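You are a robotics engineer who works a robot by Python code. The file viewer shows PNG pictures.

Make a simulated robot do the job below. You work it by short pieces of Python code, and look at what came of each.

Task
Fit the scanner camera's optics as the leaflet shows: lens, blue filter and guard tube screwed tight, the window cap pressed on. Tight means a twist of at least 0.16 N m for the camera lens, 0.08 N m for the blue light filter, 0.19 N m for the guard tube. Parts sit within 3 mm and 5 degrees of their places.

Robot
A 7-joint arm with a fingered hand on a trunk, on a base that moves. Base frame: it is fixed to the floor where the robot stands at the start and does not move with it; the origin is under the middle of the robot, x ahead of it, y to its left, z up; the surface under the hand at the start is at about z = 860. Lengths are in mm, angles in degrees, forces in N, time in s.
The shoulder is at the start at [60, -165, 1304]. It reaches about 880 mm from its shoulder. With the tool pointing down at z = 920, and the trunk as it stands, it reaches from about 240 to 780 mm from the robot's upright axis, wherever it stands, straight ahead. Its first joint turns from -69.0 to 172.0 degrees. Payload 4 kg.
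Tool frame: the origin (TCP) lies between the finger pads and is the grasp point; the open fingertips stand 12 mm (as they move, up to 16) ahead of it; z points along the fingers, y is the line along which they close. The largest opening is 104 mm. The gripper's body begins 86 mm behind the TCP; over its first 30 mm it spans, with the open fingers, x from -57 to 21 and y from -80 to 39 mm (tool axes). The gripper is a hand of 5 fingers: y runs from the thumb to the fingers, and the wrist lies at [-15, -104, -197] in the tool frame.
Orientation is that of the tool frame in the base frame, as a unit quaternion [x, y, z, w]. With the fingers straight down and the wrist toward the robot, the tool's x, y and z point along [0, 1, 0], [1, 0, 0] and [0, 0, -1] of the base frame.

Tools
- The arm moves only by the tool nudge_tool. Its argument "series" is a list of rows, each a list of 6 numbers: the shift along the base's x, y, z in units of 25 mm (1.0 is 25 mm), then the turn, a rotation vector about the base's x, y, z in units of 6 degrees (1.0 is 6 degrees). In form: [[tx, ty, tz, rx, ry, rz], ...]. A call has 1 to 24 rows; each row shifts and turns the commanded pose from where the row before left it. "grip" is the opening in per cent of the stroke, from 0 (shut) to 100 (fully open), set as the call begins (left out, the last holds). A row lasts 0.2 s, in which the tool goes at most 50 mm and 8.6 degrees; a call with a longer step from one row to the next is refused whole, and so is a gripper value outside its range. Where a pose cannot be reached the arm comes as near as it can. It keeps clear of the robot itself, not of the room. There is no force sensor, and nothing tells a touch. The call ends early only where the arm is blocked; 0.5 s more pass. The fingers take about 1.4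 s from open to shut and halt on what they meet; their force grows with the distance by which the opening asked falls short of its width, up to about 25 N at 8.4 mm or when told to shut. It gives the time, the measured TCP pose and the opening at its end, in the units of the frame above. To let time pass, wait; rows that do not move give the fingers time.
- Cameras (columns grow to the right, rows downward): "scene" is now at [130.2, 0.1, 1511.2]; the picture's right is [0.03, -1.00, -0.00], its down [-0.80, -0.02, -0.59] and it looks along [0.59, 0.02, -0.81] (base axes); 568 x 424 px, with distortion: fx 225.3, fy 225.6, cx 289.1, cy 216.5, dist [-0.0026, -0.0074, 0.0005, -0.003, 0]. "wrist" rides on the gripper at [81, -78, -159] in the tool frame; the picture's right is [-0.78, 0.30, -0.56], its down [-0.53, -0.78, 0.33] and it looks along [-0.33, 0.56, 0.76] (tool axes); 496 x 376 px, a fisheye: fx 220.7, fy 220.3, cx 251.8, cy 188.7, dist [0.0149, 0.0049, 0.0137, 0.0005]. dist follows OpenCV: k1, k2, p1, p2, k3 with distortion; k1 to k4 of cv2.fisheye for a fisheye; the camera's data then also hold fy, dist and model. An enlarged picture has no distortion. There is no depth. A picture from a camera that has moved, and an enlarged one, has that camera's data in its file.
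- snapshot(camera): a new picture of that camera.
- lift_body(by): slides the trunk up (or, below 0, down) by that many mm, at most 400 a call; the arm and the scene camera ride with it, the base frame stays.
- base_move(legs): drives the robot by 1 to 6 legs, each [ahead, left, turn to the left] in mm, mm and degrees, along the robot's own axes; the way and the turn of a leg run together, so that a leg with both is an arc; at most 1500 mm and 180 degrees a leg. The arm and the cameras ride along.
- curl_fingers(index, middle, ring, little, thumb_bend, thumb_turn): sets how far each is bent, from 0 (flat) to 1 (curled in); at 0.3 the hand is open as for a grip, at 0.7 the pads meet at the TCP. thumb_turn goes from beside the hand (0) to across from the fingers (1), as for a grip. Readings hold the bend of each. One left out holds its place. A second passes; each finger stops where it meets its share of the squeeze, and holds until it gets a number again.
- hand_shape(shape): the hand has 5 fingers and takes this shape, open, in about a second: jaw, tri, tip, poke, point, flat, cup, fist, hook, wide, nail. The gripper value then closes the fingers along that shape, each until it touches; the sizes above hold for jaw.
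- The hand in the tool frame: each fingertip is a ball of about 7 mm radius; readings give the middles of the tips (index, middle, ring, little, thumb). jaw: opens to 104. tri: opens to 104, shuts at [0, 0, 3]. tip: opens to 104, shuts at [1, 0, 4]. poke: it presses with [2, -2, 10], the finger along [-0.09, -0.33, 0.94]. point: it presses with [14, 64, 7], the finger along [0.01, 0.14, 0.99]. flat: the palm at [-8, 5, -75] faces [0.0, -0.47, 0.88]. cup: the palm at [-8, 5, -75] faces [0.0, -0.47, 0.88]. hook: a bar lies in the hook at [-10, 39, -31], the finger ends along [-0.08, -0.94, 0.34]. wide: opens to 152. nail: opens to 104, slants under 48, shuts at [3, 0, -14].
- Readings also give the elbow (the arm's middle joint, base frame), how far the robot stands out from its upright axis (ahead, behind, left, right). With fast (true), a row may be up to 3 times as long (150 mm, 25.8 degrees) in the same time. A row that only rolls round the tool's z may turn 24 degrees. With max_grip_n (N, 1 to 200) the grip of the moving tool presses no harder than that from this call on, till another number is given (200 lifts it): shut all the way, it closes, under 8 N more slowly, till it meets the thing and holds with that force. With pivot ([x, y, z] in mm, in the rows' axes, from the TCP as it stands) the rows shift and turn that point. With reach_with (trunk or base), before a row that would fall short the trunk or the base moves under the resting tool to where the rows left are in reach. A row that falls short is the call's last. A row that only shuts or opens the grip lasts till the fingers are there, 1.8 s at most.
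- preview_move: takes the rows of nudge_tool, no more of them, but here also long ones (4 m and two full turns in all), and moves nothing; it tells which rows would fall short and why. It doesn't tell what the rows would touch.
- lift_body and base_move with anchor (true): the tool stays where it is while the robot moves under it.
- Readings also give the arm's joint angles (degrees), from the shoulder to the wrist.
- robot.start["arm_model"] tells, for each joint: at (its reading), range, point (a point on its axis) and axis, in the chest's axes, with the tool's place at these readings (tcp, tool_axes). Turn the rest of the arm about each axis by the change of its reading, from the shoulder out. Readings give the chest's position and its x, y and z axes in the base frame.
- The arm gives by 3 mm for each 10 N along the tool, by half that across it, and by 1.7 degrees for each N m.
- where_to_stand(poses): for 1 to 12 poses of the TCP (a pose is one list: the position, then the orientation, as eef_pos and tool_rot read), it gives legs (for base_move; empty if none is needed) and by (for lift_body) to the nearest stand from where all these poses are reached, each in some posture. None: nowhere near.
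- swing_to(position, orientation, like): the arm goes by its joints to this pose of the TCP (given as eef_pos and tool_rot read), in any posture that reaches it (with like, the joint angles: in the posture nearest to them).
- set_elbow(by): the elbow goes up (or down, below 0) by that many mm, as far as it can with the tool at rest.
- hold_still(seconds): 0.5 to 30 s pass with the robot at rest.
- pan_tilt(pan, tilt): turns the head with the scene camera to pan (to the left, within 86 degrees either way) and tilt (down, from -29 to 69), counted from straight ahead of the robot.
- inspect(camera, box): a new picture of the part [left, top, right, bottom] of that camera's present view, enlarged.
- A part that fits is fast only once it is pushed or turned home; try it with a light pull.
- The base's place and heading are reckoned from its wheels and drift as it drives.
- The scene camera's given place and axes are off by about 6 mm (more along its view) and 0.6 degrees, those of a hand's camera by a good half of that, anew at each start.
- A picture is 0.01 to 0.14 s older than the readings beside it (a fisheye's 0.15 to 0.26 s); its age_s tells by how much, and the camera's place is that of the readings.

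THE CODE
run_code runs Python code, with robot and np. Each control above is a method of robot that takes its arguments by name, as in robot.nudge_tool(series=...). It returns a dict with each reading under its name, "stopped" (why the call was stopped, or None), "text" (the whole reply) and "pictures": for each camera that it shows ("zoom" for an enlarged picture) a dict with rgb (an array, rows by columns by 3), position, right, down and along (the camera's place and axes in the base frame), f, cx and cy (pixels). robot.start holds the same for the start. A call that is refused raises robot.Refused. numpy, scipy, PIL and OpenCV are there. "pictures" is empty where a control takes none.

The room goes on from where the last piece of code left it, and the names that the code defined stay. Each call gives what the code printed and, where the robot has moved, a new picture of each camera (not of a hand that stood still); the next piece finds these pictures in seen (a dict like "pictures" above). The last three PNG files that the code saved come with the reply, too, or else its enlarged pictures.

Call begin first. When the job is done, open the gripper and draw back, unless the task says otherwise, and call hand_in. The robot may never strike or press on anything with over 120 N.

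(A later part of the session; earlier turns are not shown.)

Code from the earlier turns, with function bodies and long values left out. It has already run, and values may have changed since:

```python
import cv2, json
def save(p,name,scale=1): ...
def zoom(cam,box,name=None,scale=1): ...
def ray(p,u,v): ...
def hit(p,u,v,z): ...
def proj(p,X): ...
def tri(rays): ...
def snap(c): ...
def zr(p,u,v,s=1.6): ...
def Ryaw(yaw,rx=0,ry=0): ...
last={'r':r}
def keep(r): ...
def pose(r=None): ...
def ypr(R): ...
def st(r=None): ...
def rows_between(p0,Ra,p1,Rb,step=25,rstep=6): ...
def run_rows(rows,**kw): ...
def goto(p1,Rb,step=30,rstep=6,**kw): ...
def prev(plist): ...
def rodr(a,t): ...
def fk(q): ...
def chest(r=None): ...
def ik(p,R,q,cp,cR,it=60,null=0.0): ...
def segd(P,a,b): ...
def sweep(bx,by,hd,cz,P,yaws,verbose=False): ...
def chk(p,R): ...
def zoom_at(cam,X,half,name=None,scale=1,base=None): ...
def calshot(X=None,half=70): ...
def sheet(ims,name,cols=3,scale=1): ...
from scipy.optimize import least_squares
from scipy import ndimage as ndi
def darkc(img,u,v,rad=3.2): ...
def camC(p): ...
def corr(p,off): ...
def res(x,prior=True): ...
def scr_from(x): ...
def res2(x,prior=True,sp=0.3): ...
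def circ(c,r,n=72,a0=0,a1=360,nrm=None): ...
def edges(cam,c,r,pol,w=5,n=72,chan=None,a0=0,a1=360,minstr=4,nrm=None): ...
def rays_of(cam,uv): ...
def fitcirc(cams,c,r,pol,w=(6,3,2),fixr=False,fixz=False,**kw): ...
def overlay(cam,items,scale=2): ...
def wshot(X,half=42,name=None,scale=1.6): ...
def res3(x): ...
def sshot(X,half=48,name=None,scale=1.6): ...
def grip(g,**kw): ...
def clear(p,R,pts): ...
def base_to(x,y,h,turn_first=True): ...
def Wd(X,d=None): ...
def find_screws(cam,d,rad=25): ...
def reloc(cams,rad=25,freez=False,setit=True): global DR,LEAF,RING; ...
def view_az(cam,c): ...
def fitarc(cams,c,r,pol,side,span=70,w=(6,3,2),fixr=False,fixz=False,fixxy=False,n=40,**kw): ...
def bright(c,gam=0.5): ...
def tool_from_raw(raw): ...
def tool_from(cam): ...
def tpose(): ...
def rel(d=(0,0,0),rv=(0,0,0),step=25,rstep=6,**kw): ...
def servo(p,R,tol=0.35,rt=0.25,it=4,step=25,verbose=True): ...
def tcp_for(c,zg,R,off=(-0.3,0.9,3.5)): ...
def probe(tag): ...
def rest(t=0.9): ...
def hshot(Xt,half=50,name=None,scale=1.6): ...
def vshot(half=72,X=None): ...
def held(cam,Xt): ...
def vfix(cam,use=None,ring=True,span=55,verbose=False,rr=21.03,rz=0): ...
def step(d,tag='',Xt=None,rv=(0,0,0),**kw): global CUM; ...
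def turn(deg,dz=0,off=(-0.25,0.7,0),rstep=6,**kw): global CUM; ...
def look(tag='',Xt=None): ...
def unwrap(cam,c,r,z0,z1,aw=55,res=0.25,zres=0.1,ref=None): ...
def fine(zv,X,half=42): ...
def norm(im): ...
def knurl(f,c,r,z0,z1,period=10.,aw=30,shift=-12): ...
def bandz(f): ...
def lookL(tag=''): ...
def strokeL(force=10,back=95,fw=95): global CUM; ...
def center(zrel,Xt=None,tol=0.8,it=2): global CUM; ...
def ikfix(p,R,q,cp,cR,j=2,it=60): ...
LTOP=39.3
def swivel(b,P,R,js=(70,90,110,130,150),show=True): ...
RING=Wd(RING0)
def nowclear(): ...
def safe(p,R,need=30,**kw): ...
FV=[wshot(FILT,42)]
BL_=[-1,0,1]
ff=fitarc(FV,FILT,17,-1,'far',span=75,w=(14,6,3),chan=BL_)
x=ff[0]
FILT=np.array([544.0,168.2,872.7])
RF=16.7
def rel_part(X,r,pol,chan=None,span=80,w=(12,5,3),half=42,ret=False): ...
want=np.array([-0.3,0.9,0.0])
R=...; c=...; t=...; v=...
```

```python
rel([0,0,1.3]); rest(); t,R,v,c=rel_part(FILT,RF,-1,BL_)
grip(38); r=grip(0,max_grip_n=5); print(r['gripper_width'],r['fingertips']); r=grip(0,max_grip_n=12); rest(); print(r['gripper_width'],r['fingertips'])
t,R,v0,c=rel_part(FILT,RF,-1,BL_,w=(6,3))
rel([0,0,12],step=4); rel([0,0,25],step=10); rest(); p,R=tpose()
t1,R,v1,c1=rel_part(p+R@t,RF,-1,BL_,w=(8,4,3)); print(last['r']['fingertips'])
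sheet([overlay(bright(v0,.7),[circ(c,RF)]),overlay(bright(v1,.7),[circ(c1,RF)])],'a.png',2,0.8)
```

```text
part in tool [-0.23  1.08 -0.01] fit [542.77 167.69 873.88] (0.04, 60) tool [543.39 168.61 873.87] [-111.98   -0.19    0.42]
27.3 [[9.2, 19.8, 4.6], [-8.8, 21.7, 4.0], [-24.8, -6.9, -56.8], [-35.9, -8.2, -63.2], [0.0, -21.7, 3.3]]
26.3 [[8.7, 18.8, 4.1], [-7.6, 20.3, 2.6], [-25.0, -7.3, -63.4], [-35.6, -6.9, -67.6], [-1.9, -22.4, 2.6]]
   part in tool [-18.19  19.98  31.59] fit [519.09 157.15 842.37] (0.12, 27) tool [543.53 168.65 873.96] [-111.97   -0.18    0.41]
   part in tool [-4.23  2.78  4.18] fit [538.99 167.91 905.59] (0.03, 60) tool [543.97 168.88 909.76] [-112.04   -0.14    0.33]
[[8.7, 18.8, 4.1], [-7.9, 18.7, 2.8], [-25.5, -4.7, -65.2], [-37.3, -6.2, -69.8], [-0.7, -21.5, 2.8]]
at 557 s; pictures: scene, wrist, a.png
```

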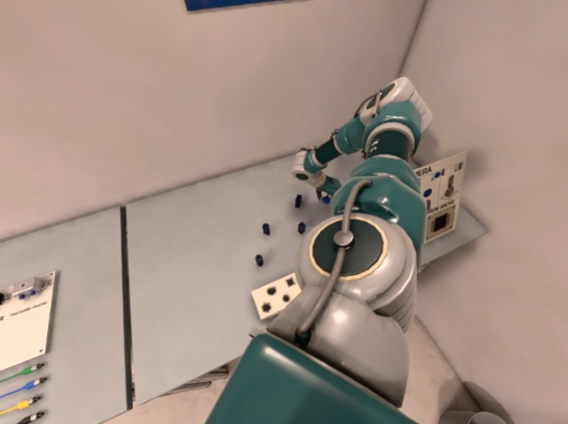

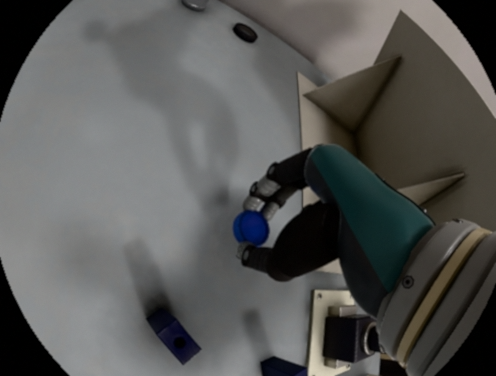

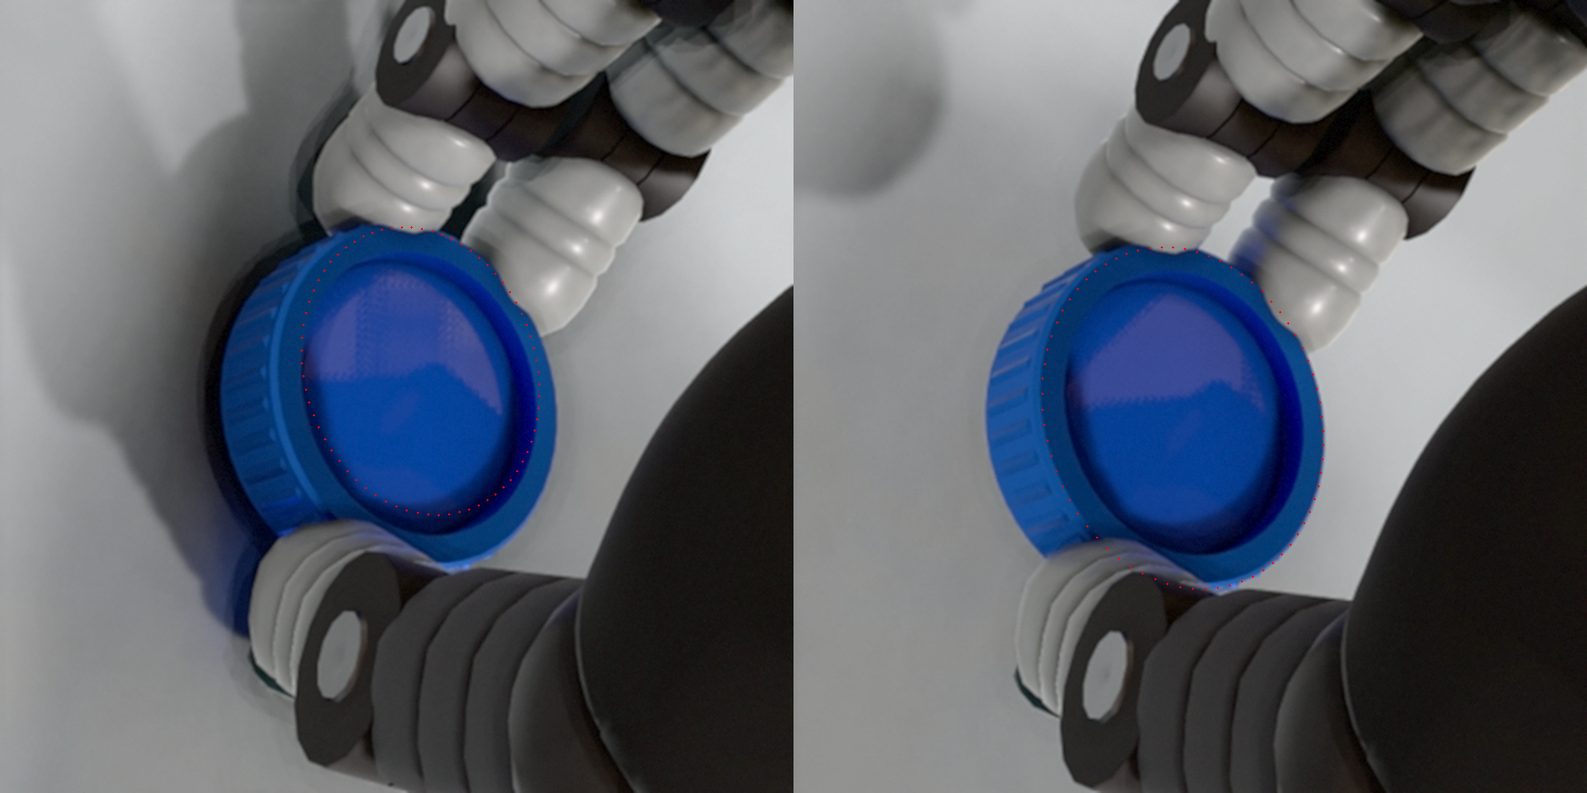

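```python
GR=[0,1,0]
print(fitarc([v],FILT+[-1,-.5,1.2],13.3,+1,'far',span=80,w=(10,5,3),chan=GR))
cref=fitarc([v],FILT,RF,-1,'far',span=80,w=(12,5,3),chan=BL_,fixr=True)[0][:3]; print(cref)
print('inner',fitarc([v],cref,13.3,+1,'far',span=85,w=(8,4,3),chan=GR,fixz=True))
print('bottom',fitarc([v],cref-[0,0,8],16.7,-1,'near',span=50,w=(8,4,3),chan=BL_,fixxy=True,fixr=True))
def fitpose(cam,c,n0,model,ws=(8,4,2.5),tiltprior=6.):
    """model: list of (r,dz,pol,chan,[(a0,a1) relative to the view azimuth])"""
    x=np.r_[c,n0[0]/n0[2],n0[1]/n0[2]].astype(float); x0=x.copy()
    N=lambda x:np.array([x[3],x[4],1])/np.linalg.norm([x[3],x[4],1])
    for w in ws:
        D=[]; az=view_az(cam,x[:3])
        for r,dz,pol,chan,arcs in model:
            E=np.vstack([edges(cam,x[:3]+dz*N(x),r,pol,w,n=max(4,int((a1-a0)/3)),chan=chan,a0=az+a0,a1=az+a1,nrm=N(x),minstr=2) for a0,a1 in arcs]); D.append((r,dz,rays_of(cam,E),E))
        def f(x):
            n=N(x);o=[]
            for r,dz,d,_ in D:
                cc=x[:3]+dz*n; P=cam['position']+d*(((cc-cam['position'])@n)/(d@n))[:,None]; o.append(np.linalg.norm(P-cc,axis=1)-r)
            o.append((x[3:]-x0[3:])/np.radians(tiltprior)*0.1); return np.concatenate(o)
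        s=least_squares(f,x,loss='cauchy',f_scale=0.1); x=s.x
    return x[:3],N(x),float(np.median(np.abs(s.fun))),D
def showfit(cam,c,n,model,D,gam=.7):
    im=overlay(bright(cam,gam),[circ(c+dz*n,r,nrm=n) for r,dz,*_ in model])
    for *_,E in D:
        for u,v_ in E: cv2.circle(im,(int(u*2+.5),int(v_*2+.5)),1,(255,255,255),-1)
    return im
```

```text
(array([ 649.71,  210.08, 1028.09,    0.  ]), 0.0, 37)
[542.81 167.7  873.92]
inner (array([542.24, 167.43, 873.92,  13.58]), 0.01, 36)
bottom (array([542.81, 167.7 , 865.46,  16.7 ]), 0.04, 40)
at 557 s; pictures: none, as the robot has not moved
```

```python
fi_=fitarc([v],cref,13.5,+1,'far',span=100,w=(6,4,3),chan=GR,fixxy=True); print(fi_)
FM=[(16.7,0,-1,BL_,[(115,170)]),(fi_[0][3],fi_[0][2]-cref[2],+1,GR,[(85,275)]),(16.7,-8.46,-1,BL_,[(-70,35)])]
ims=[]
for vv in (v,v0,v1):
    p,R=tool_from(vv); c,n,res,D=fitpose(vv,p+R@[-.3,1,0],np.array([0,0,1.]),FM); print(R.T@(c-p),np.degrees(R.T@n),res); ims.append(showfit(vv,c,n,FM,D)[200:800,200:800])
sheet(ims,'a.png',3,0.9)
```

```text
(array([542.81, 167.7 , 874.87,  13.44]), 0.0, 36)
[-0.18  1.04 -0.06] [ -0.33  -0.44 -57.29] 0.02002000113819591
[-1.27  0.54  0.05] [  0.19   0.04 -57.3 ] 0.0054216850262420735
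[-1.41  0.46  0.1 ] [  0.79  -0.32 -57.29] 0.013276213781201918
at 557 s; pictures: a.png
```

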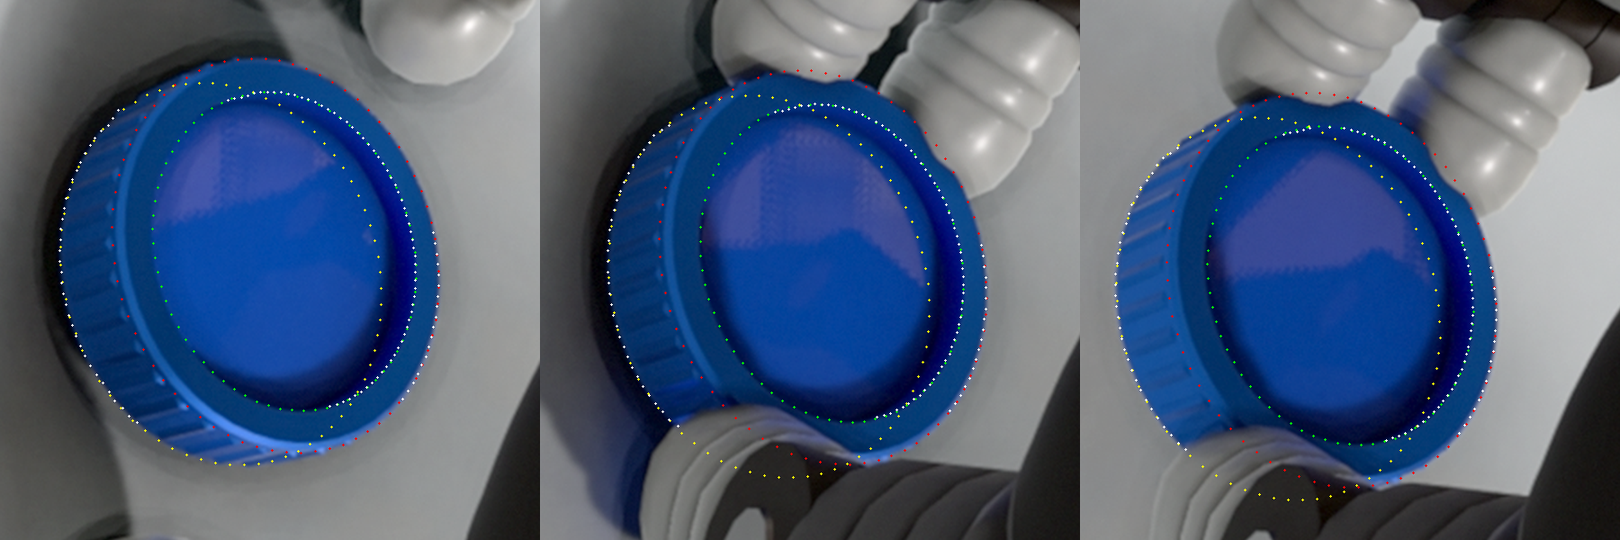

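```python
p,R=tool_from(v1); Ftop_t=R.T@(c-p); Fax_t=R.T@n
safe([535,195,1000],Ryaw(-105),step=20); safe([545,265,1090],Ryaw(-88)); safe([610,420,1170],Ryaw(-55)); safe([660,640,1200],Ryaw(-15))
base_to(-65,640,-8,turn_first=False); keep(robot.lift_body(by=-50)); keep(robot.pan_tilt(pan=-32,tilt=55)); rest(); st()
DR=np.zeros(4); z=sshot([376,295,890],name='b.png'); reloc([z],rad=40); print(RING)
```

```text
t 558.3 pos [537.1 194.9 999.9] yaw,leanx,leany [-105.29    0.13    0.1 ] w 26.0 stopped None J [70.7, 99.4, -107.4, 99.7, 61.7, -82.7, 146.3] elbow [315.1, 189.5, 1388.8]
   clear ('wrist', 87)
t 559.6 pos [ 540.2  262.3 1089.9] yaw,leanx,leany [-88.17   0.35  -0.11] w 26.0 stopped None J [76.0, 104.9, -96.7, 117.7, 56.3, -96.4, 135.3] elbow [285.8, 179.4, 1396.7]
   clear ('fing', 95)
t 561.6 pos [ 612.8  420.4 1171.5] yaw,leanx,leany [-54.72  -0.07   0.22] w 25.0 stopped None J [80.6, 87.8, -82.8, 121.2, 55.1, -104.9, 114.2] elbow [374.6, 222.9, 1381.5]
   clear ('upper', 182)
t 563.6 pos [ 659.2  643.9 1199.3] yaw,leanx,leany [-14.7   -0.02  -0.16] w 25.0 stopped None J [87.1, 60.5, -84.6, 111.6, 52.3, -96.3, 92.6] elbow [480.1, 344.7, 1380.6]
   clear ('upper', 225)
[-69.5, 639.9, -10.1] None
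t 570.6 pos [ 421.   263.9 1150.7] yaw,leanx,leany [-54.98  -0.07  -0.14] w 24.0 stopped None J [86.9, 60.6, -84.5, 111.6, 52.2, -96.2, 92.6] elbow [94.7, 153.7, 1333.2]
reloc [-0.88 -0.43 -0.33  0.  ] [('s1', [0.0, 0.1]), ('s2', [0.0, 0.1]), ('s3', [-0.0, -0.0]), ('s4', [0.0, -0.1])]
[375.72 294.67 928.5 ]
at 571 s; pictures: scene, wrist, b.png
```

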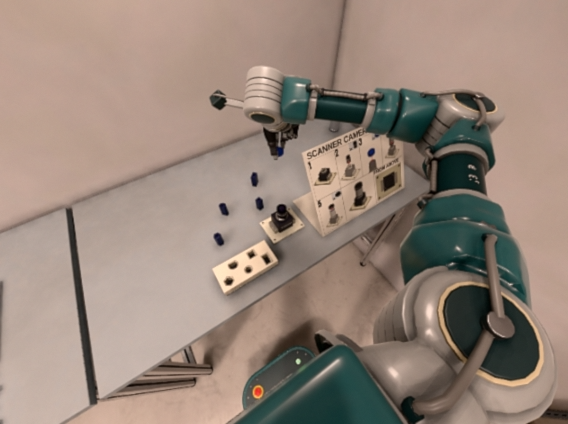

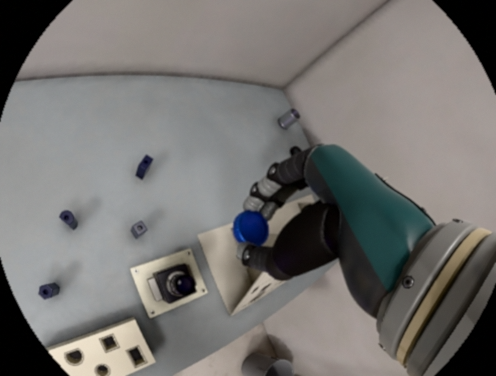

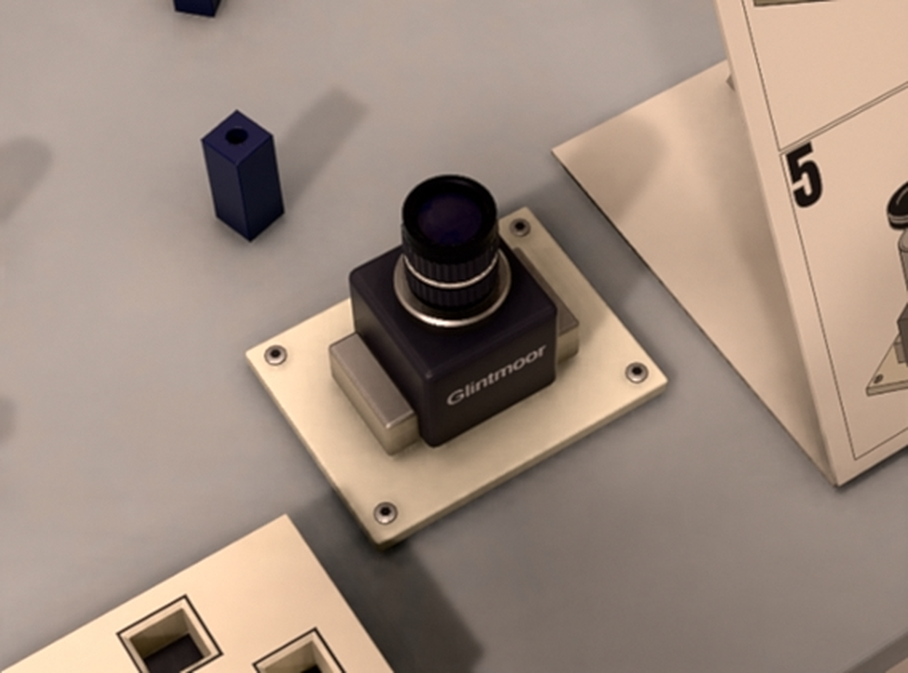

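```python
print(nowclear())
goto([425,345,1150],Ryaw(-50)); safe([350,325,1050],Ryaw(-35)); rest(); A=[vshot(80)]
safe([345,305,1045],Ryaw(-10),need=25); rest(); A.append(vshot(80))
reloc(A,rad=12)
def heldfit(Xt,ax,model,zv=None,ws=(8,4,2.5),half=42):
    if zv is None:
        p,R=tpose(); vv=wshot(p+R@Xt,half)
    else:
        p,R=tool_from(zv); vv=fine(zv,p+R@Xt,half)
    p,R=tool_from(vv); c,n,res,D=fitpose(vv,p+R@Xt,R@ax,model,ws=ws)
    return R.T@(c-p),R.T@n,c,n,res,showfit(vv,c,n,model,D),vv
o=heldfit(Ftop_t,Fax_t,FM); print(o[0],np.degrees(o[1]),o[4]); Ftop_t,Fax_t=o[0],o[1]; save(o[5],'a.png')
```

```text
('fing', 23)
t 573.1 pos [ 346.4  328.6 1049.8] yaw,leanx,leany [-34.72  -0.     0.26] w 24.7 stopped None J [72.0, 68.1, -90.0, 129.7, 36.6, -81.7, 93.1] elbow [44.6, 139.4, 1301.6]
   clear ('fing', 52)
t 575.6 pos [ 345.8  304.2 1044.9] yaw,leanx,leany [-9.98  0.42  0.21] w 24.7 stopped None J [71.5, 78.5, -90.5, 126.5, 41.8, -56.1, 63.6] elbow [-12.4, 127.4, 1318.8]
   clear ('fing', 43)
reloc [-0.72 -1.33 -0.28  0.  ] [('s1', [0.5, -0.6]), ('s3', [0.1, -0.9]), ('s4', [0.4, -0.3]), ('s1', [-0.3, 0.8]), ('s2', [-0.0, -6.7]), ('s3', [-0.5, 0.5]), ('s4', [-1.1, 0.7])]
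[-1.2   0.86  0.48] [ -0.36   0.93 -57.29] 0.04271484388915425
at 577 s; pictures: scene, wrist, a.png
```

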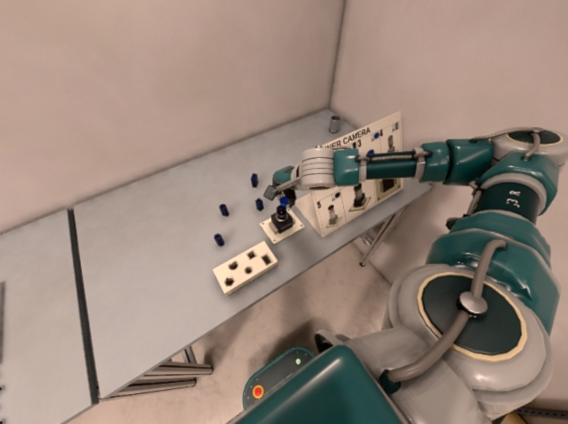

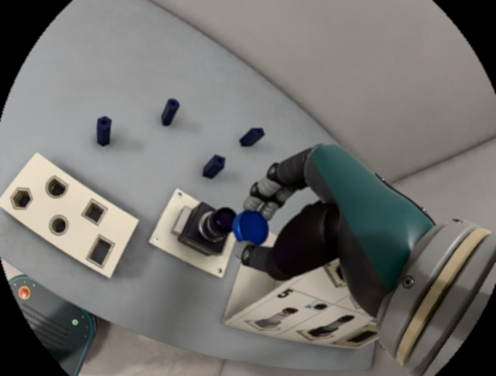

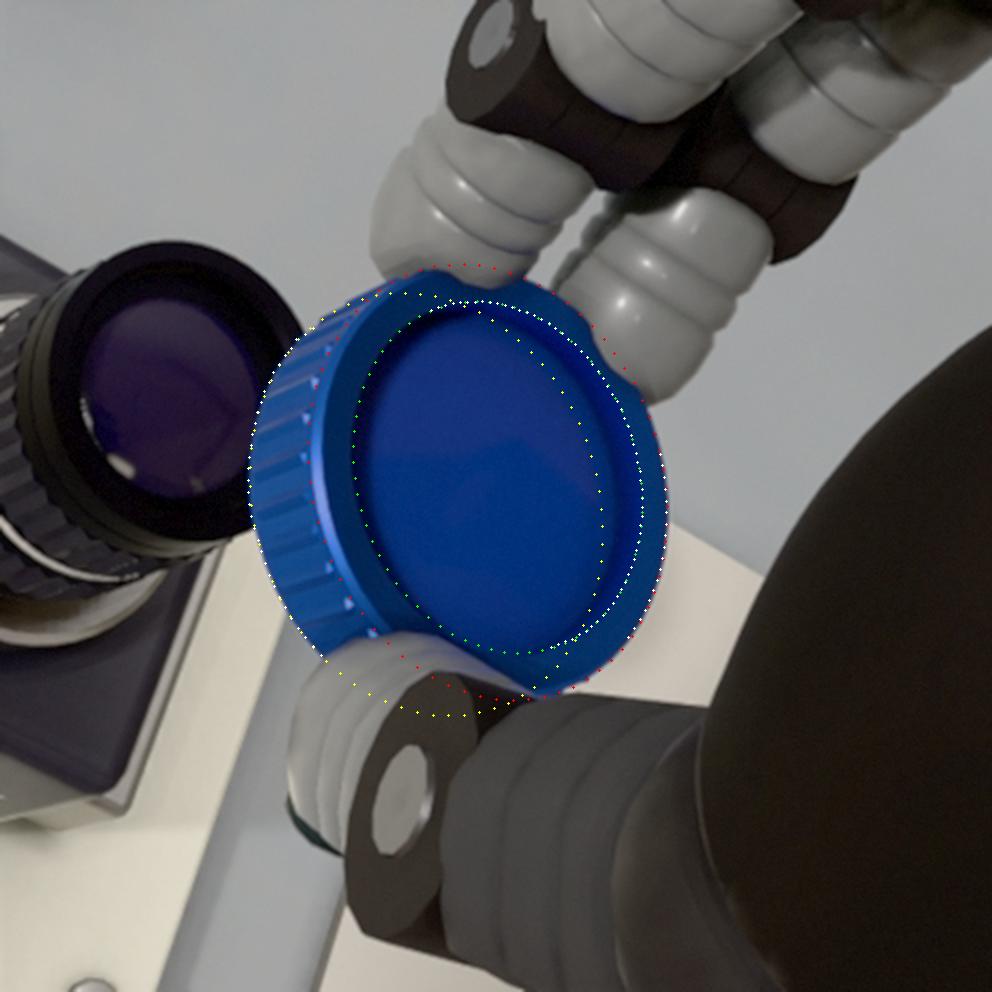

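```python
Fbot_t=Ftop_t-11.4*Fax_t; LT=np.array([0,0,LTOP])
Rp=Ryaw(-8); tgt=RING+LT+[0,0,12]-Rp@Fbot_t; safe(tgt,Rp,need=20,step=12)
CUM=np.zeros(3)
def vshot(half=80,X=None): return wshot(RING-[0,0,12] if X is None else X,half)
def lookF(tag='',fit=True):
    rest(); z=vfix(vshot(80)); e=held(z,Fbot_t)-RING-LT; s_=''
    im=None
    if fit:
        o=heldfit(Ftop_t,Fax_t,FM,zv=z); im=o[5]; s_='| filt %s tilt %s res %.2f'%(o[2]-11.4*o[3]-RING-LT,np.degrees(o[3][:2]),o[4]); LOGF.append(o)
    print('%-6s'%tag,'hand',e,'diff',e-CUM,'ypr',ypr(tool_from(z)[1]),s_,'tipx',np.array(last['r']['fingertips'])[[0,1,4],0],last['r']['stopped'] or '')
    return z,e,im
def mv(d,**kw):
    global CUM
    rel(d,step=4,**kw); CUM=CUM+np.array(d,float)
LOGF=[]
z,e,im=lookF()
for zt in (6,3):
    mv([-e[0]*.7,-e[1]*.7,zt-e[2]]); z,e,im=lookF()
save(im,'a.png'); sshot(RING+[0,0,30],name='b.png');
```

```text
t 578.2 pos [374.  293.6 990.5] yaw,leanx,leany [-7.87 -0.21 -0.64] w 25.7 stopped None J [69.5, 73.0, -93.8, 117.2, 39.0, -50.0, 62.0] elbow [12.8, 133.8, 1292.4]
   clear ('wrist', 29)
       hand [-1.08 -2.64 11.38] diff [-1.08 -2.64 11.38] ypr [-8.08 -0.16 -0.52] | filt [-1.36 -2.72 11.84] tilt [0.19 1.49] res 0.04 tipx [ 8.7 -8.8 -1.2] 
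       hand [-0.06 -0.3   6.53] diff [-0.81 -2.15 11.92] ypr [-8.09 -0.09 -0.58] | filt [-0.39 -0.35  7.1 ] tilt [0.03 1.62] res 0.04 tipx [ 8.7 -8.8  0.6] 
       hand [0.04 0.4  2.82] diff [-0.76 -1.66 11.74] ypr [-8.07 -0.11 -0.54] | filt [-0.34  0.37  3.44] tilt [0.27 1.6 ] res 0.04 tipx [ 8.8 -8.8  0.6]
at 582 s; pictures: scene, wrist, a.png, b.png
```

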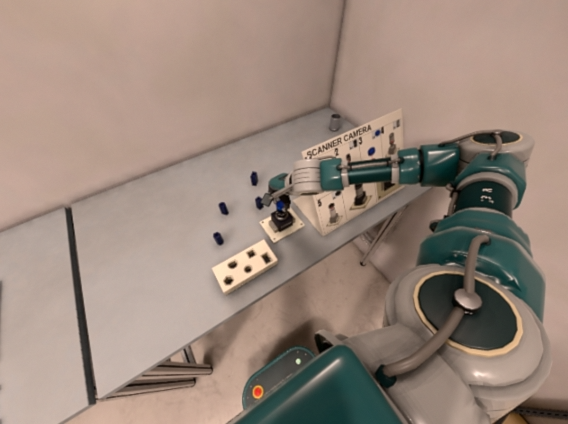

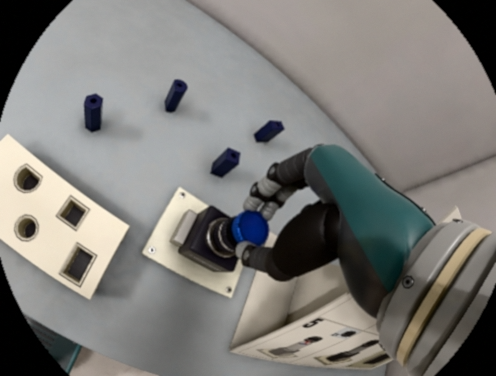

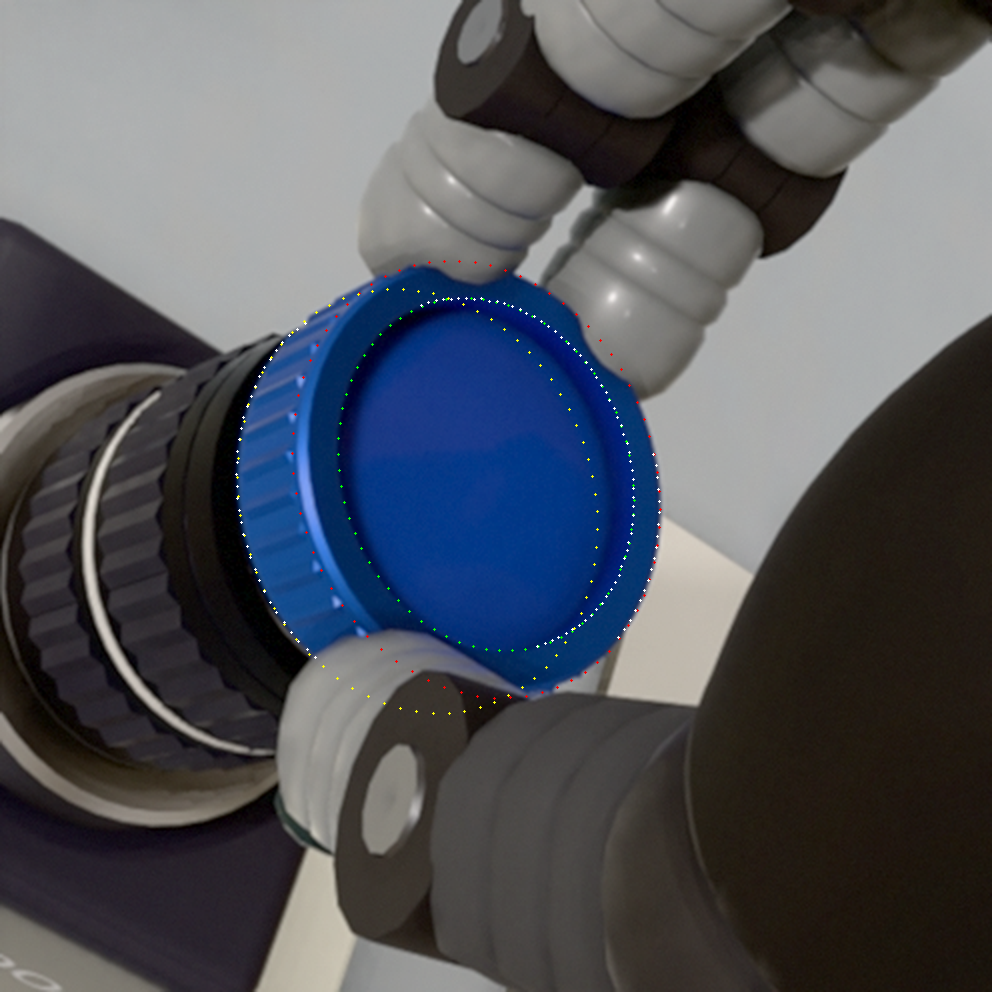

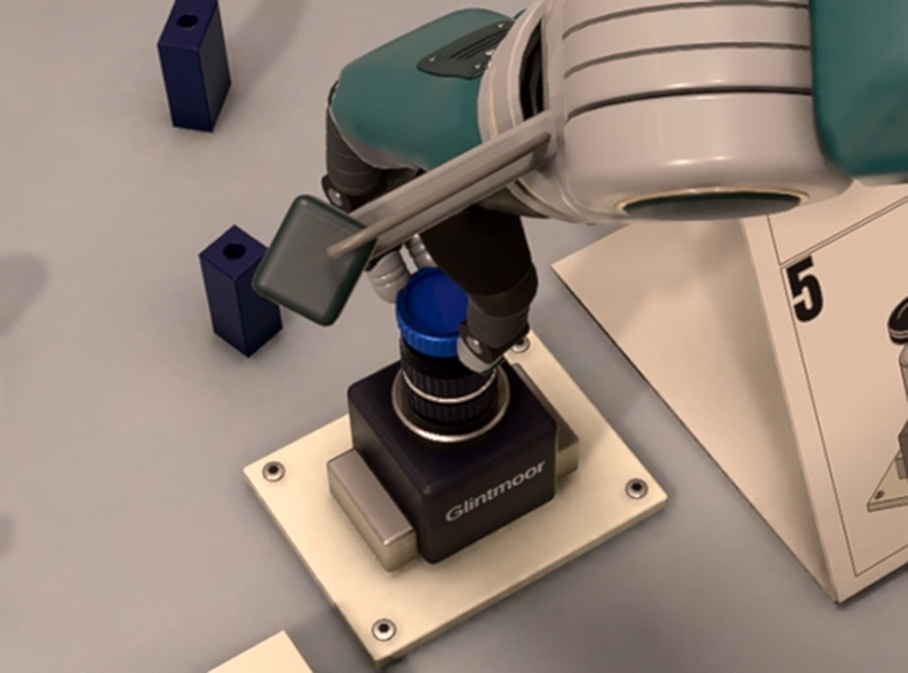

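```python
rel([0,0,0],[0.8,0,0]); z,e,im=lookF()
for dz in (-1.8,-1.5,-1.3,-1.0):
    mv([-e[0]*.5,-e[1]*.5,dz] if e[2]>0.8 else [0,0,dz]); z,e,im=lookF()
save(im,'a.png'); sshot(RING+[0,0,30],name='b.png');
```

```text
hand [0.78 1.3  3.04] diff [-0.01 -0.76 11.95] ypr [-8.02 -0.28  0.53] | filt [0.52 1.23 3.49] tilt [0.42 0.54] res 0.04 tipx [ 8.7 -8.8  0.6] 
       hand [0.91 0.97 0.4 ] diff [ 0.5  -0.44 11.12] ypr [-8.11 -0.37  0.42] | filt [0.19 0.09 0.97] tilt [0.79 0.32] res 0.03 tipx [ 9.  -8.8 -0.8] 
       hand [ 0.81  0.5  -0.61] diff [ 0.41 -0.91 11.6 ] ypr [-8.05 -0.24  0.5 ] | filt [-0.14 -0.25  0.14] tilt [-0.11  0.17] res 0.03 tipx [ 9.  -8.8 -0.8] 
       hand [ 1.13  0.41 -1.41] diff [ 0.73 -1.   12.11] ypr [-8.07 -0.18  0.4 ] | filt [ 0.07 -0.19 -0.05] tilt [0.01 0.29] res 0.04 tipx [ 9.1 -8.8 -0.8] 
       hand [ 1.08  0.21 -1.36] diff [ 0.68 -1.2  13.15] ypr [-8.04 -0.22  0.38] | filt [ 0.08 -0.21 -0.15] tilt [-0.06  0.24] res 0.04 tipx [ 9.4 -8.8 -0.6]
at 590 s; pictures: scene, wrist, a.png, b.png
```

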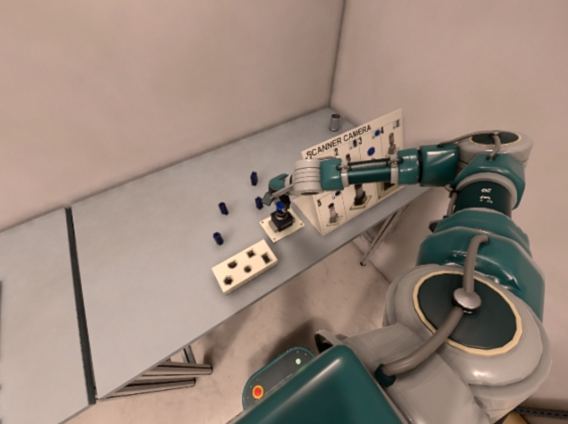

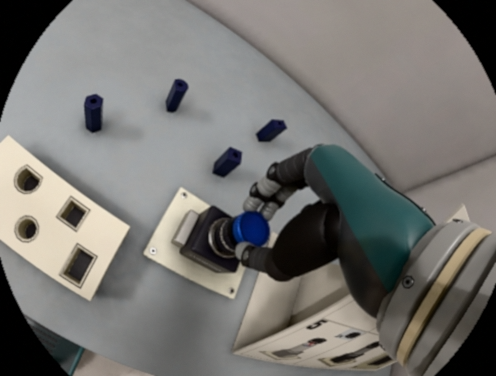

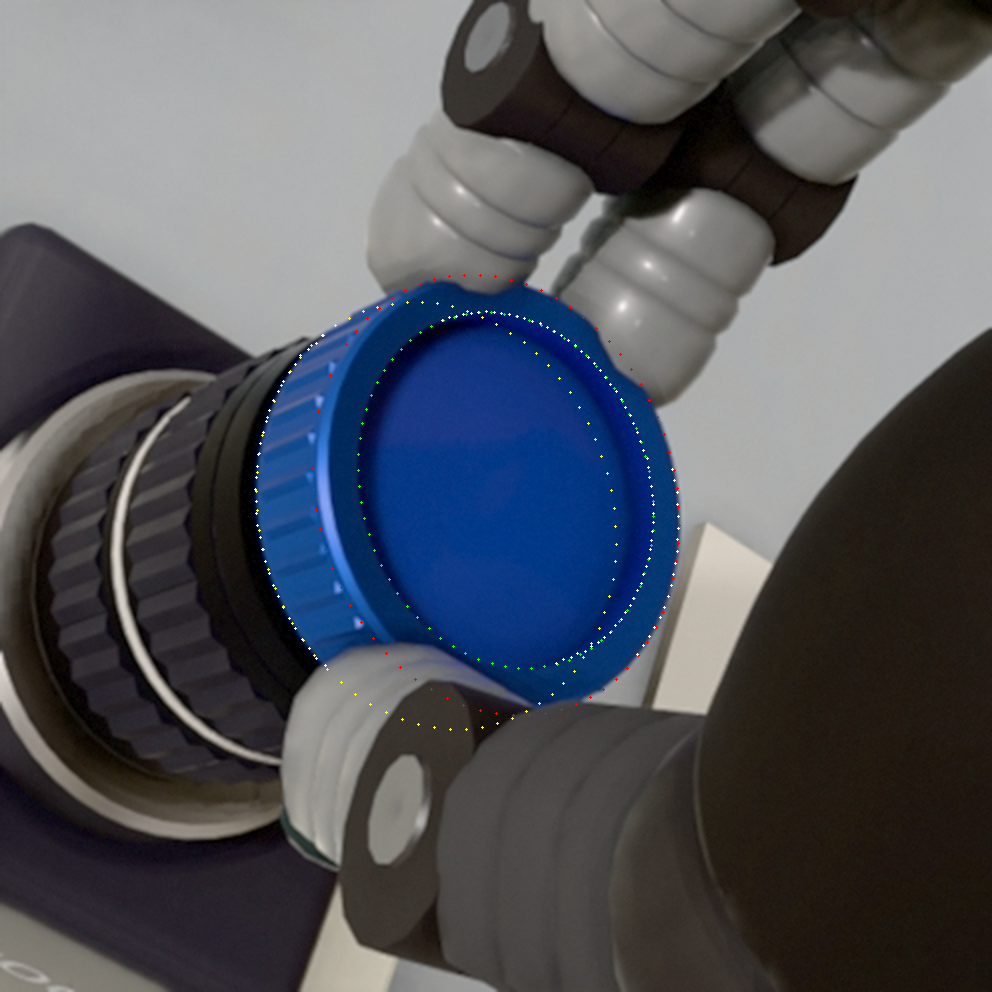

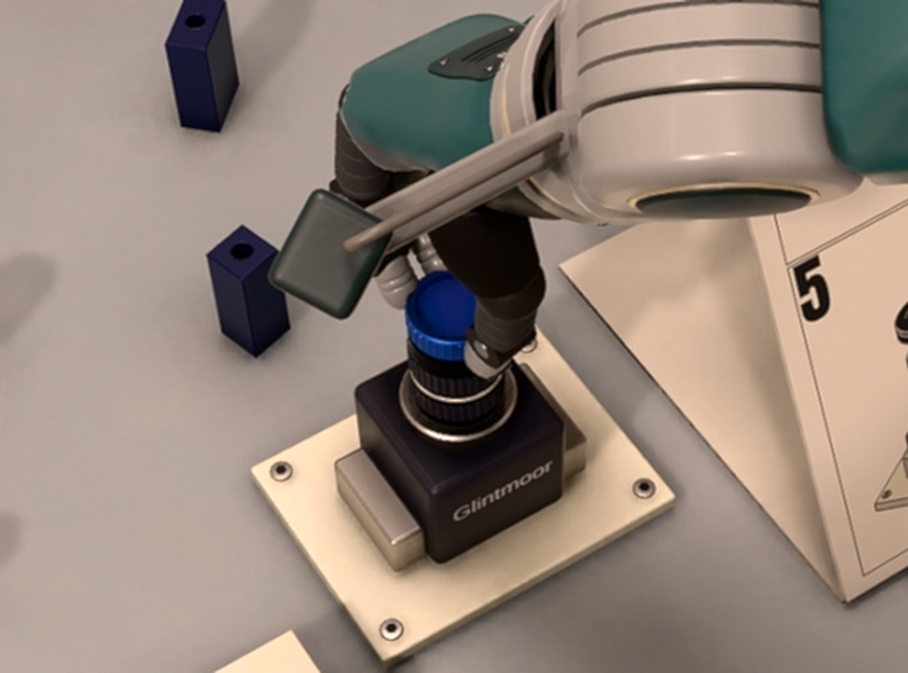

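```python
o=LOGF[-1]; offF=(o[0][0],o[0][1],0); print(offF)
ims=[]
for a in (-32,-32,-31):
    turn(a,off=offF,dz=-0.1); z,e,im=lookF('turn'); ims.append(im[200:800,150:750])
mv([0,0,2]); z,e,im=lookF('ease'); mv([0,0,1.5]); z,e,im=lookF('pull'); ims.append(im[200:800,150:750])
sheet(ims,'a.png',2)
```

```text
(np.float64(-1.5637613500117942), np.float64(-0.34161547097919154), 0)
turn   hand [ 1.1   0.49 -1.33] diff [ 0.7  -0.92 13.29] ypr [-40.19   0.25   0.5 ] | filt [-0.04 -0.2   0.12] tilt [-1.03  0.62] res 0.03 tipx [ 9.4 -8.3 -1.4] 
turn   hand [ 1.01 -0.13 -1.44] diff [ 0.61 -1.54 13.27] ypr [-72.16   0.46   0.34] | filt [ 0.02 -0.04  0.09] tilt [-0.19  0.09] res 0.01 tipx [  9.4 -10.1  -0.3] 
turn   hand [ 0.99 -0.41 -1.23] diff [ 0.59 -1.82 13.59] ypr [-102.89    0.48    0.03] | filt [-0.29 -0.2  -0.22] tilt [-0.07  0.7 ] res 0.03 tipx [  9.4 -10.1  -0.9] 
ease   hand [ 0.79 -0.35 -0.96] diff [ 0.39 -1.76 11.86] ypr [-102.93    0.5     0.09] | filt [-0.3  -0.21 -0.25] tilt [-0.04  0.67] res 0.04 tipx [ 9.4 -9.2 -0.9] 
pull   hand [ 0.7   0.15 -0.4 ] diff [ 0.3  -1.26 10.92] ypr [-102.93    0.48    0.08] | filt [-0.1  -0.04  0.11] tilt [-0.17  0.71] res 0.03 tipx [ 9.  -9.2 -0.9]
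at 600 s; pictures: scene, wrist, a.png
```

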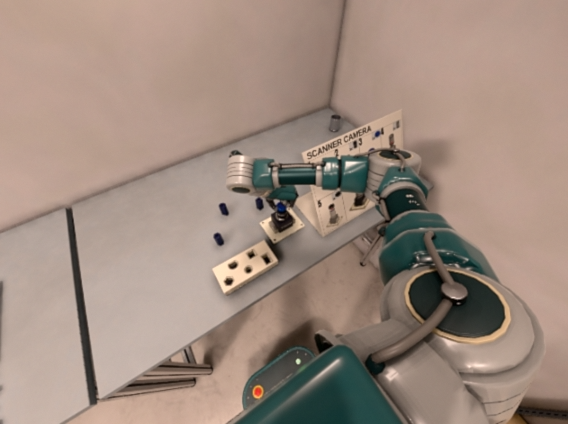

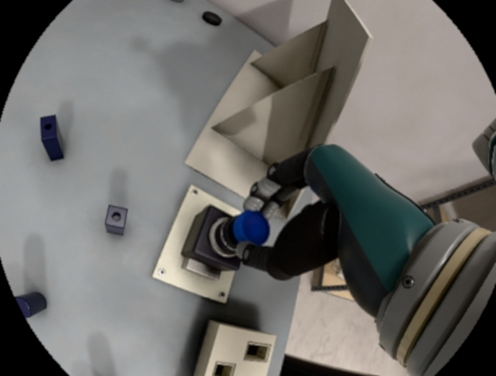

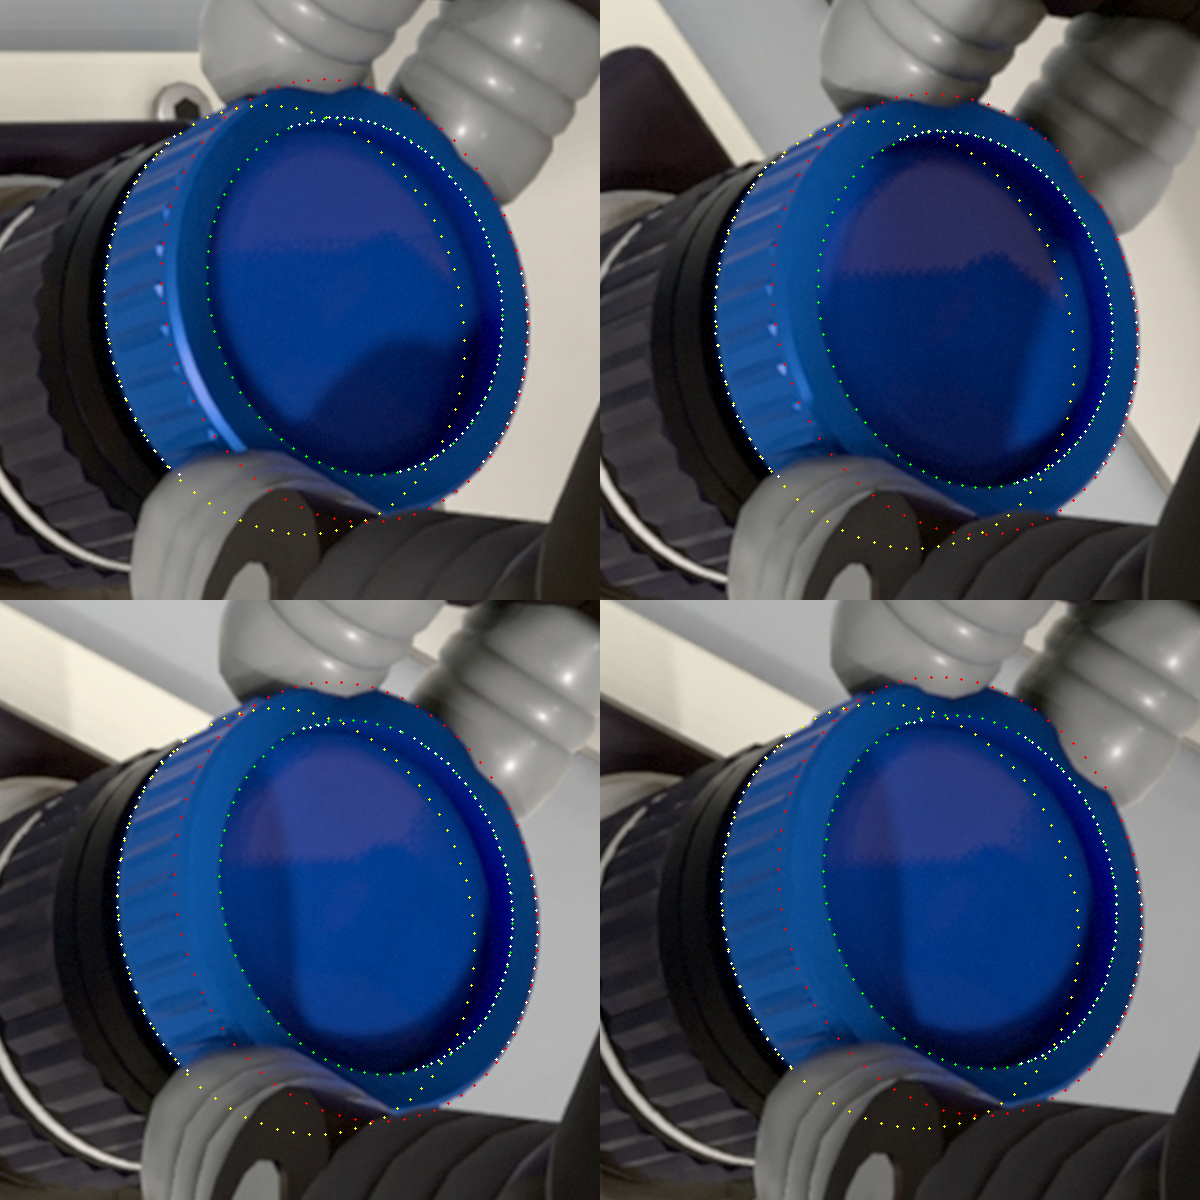

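```python
mv([0,0,1.5]); z,e,im=lookF('pull'); save(im,'a.png')
```

```text
pull   hand [ 0.88 -0.06  0.08] diff [ 0.48 -1.47  9.9 ] ypr [-102.95    0.5     0.16] | filt [-0.22 -0.17 -0.05] tilt [-0.04  0.62] res 0.03 tipx [ 9.  -9.2 -0.9]
at 601 s; pictures: scene, wrist, a.png
```

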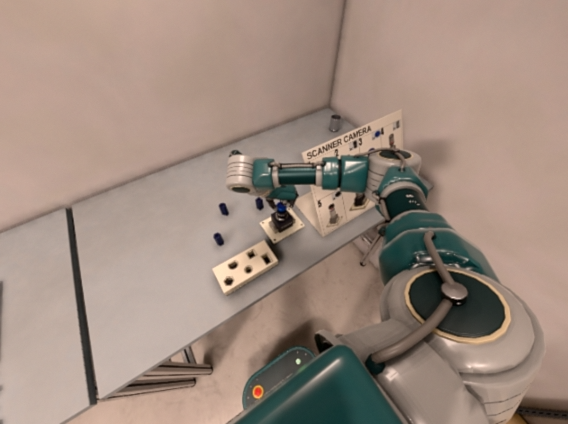

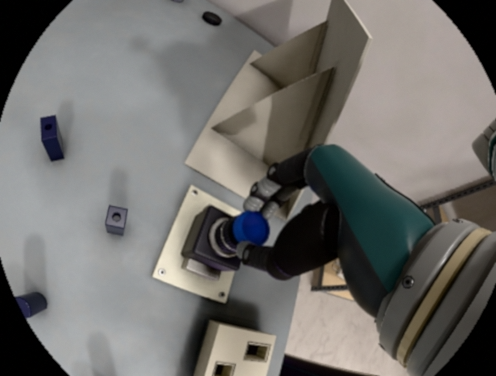

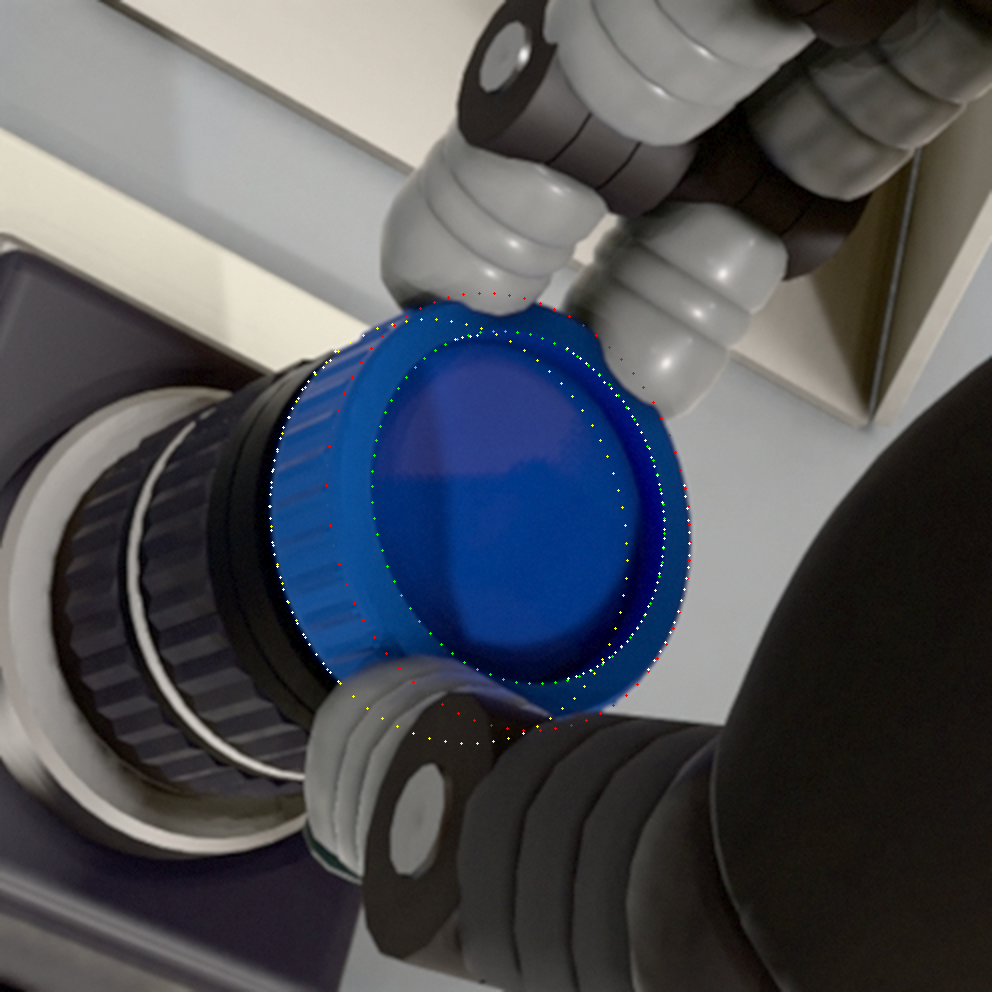

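```python
mv([0,0,-2.3]); grip(50)
Fbot_t=np.array([-0.5,0.6,10.7]); Ftop_t=Fbot_t-[0,0,11.4]; Fax_t=np.array([0,0,-1.])
FZ=-0.15; U=[]; LOG=[]
def botz(f):
    ref=ypr(tool_from(f)[1])[0]+124
    u=unwrap(f,RING,16.7,RING[2]+34,RING[2]+47,aw=25,zres=0.05,ref=ref).astype(np.float32); u=(u[...,2]-u[...,0]).mean(1)
    zz=np.arange(47,34,-0.05)[:len(u)]; g=-np.gradient(ndi.gaussian_filter1d(u,4)); w=np.clip(g-g.max()/2,0,None); return float((w*zz).sum()/w.sum())
def lookF(tag='',period=12.):
    rest(); z=vfix(vshot(80)); e=held(z,Fbot_t)-RING-LT; f=fine(z,RING+[0,0,36]); b=bandz(f); bz=botz(f); y=ypr(tool_from(z)[1])[0]
    U.append(norm(unwrap(f,RING,16.7,RING[2]+19,RING[2]+54,zres=0.2,aw=40,ref=y+120)))
    k=knurl(f,RING,16.7,RING[2]+bz+1.5,RING[2]+bz+6.5,period=period)
    kl=knurl(f,RING,16.7,RING[2]+b-13.3,RING[2]+b-11.3)
    tp=np.array(last['r']['fingertips'])
    print('%-6s'%tag,'hand',e,'yaw %.2f'%y,'band %.2f gap %.2f'%(b,bz-b),'knurl',k,'lens %.1f'%((kl[0]+y)%10),'tipx',tp[[0,1,4],0],last['r']['stopped'] or '')
    LOG.append(dict(tag=tag,b=bz-b,k=k[0],y=y,f=f,z=z,e=e,bz=bz)); return z,e,f
lookF('open'); B0=LOG[-1]['b']
def strokeF(force=9,deg=90):
    fz=FZ+np.mean([l['b'] for l in LOG[-2:]])-B0
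    turn(deg,rstep=8); center(LTOP+fz,Xt=Fbot_t,tol=0.9)
    grip(0,max_grip_n=force); lookF('shut'); turn(-deg,dz=-0.13,rstep=8); lookF('turned'); grip(50); return lookF('open')
strokeF(); strokeF()
sheet(U,'a.png',3,1.5)
```

```text
open   hand [2.47 0.14 0.67] yaw -102.90 band 19.08 gap 23.47 knurl (7.9, 0.5) lens 4.0 tipx [ 8.6 -8.8 -0.1] 
shut   hand [ 0.48  0.27 -0.73] yaw -13.17 band 19.15 gap 23.45 knurl (1.3, 0.8) lens 4.1 tipx [ 9.1 -8.  -0.3] 
turned hand [-0.17  0.1  -0.6 ] yaw -103.36 band 18.90 gap 23.25 knurl (8.1, 0.5) lens 3.5 tipx [10.8 -8.   1.2] 
open   hand [-0.08  1.22 -0.38] yaw -103.08 band 19.09 gap 23.30 knurl (7.8, 0.4) lens 3.8 tipx [ 7.7 -8.4  0.8] 
shut   hand [ 1.09 -0.09 -0.85] yaw -13.33 band 18.93 gap 23.24 knurl (1.3, 1.0) lens 4.2 tipx [ 9.  -8.2 -0.6] 
turned hand [-0.35 -0.99 -0.75] yaw -103.26 band 19.10 gap 23.04 knurl (8.9, 0.3) lens 3.6 tipx [ 9.  -8.2  0.5] 
open   hand [ 0.55  1.15 -1.12] yaw -103.12 band 19.16 gap 23.14 knurl (8.3, 0.4) lens 3.9 tipx [ 7.9 -7.9  0.1]
at 635 s; pictures: scene, wrist, a.png
```

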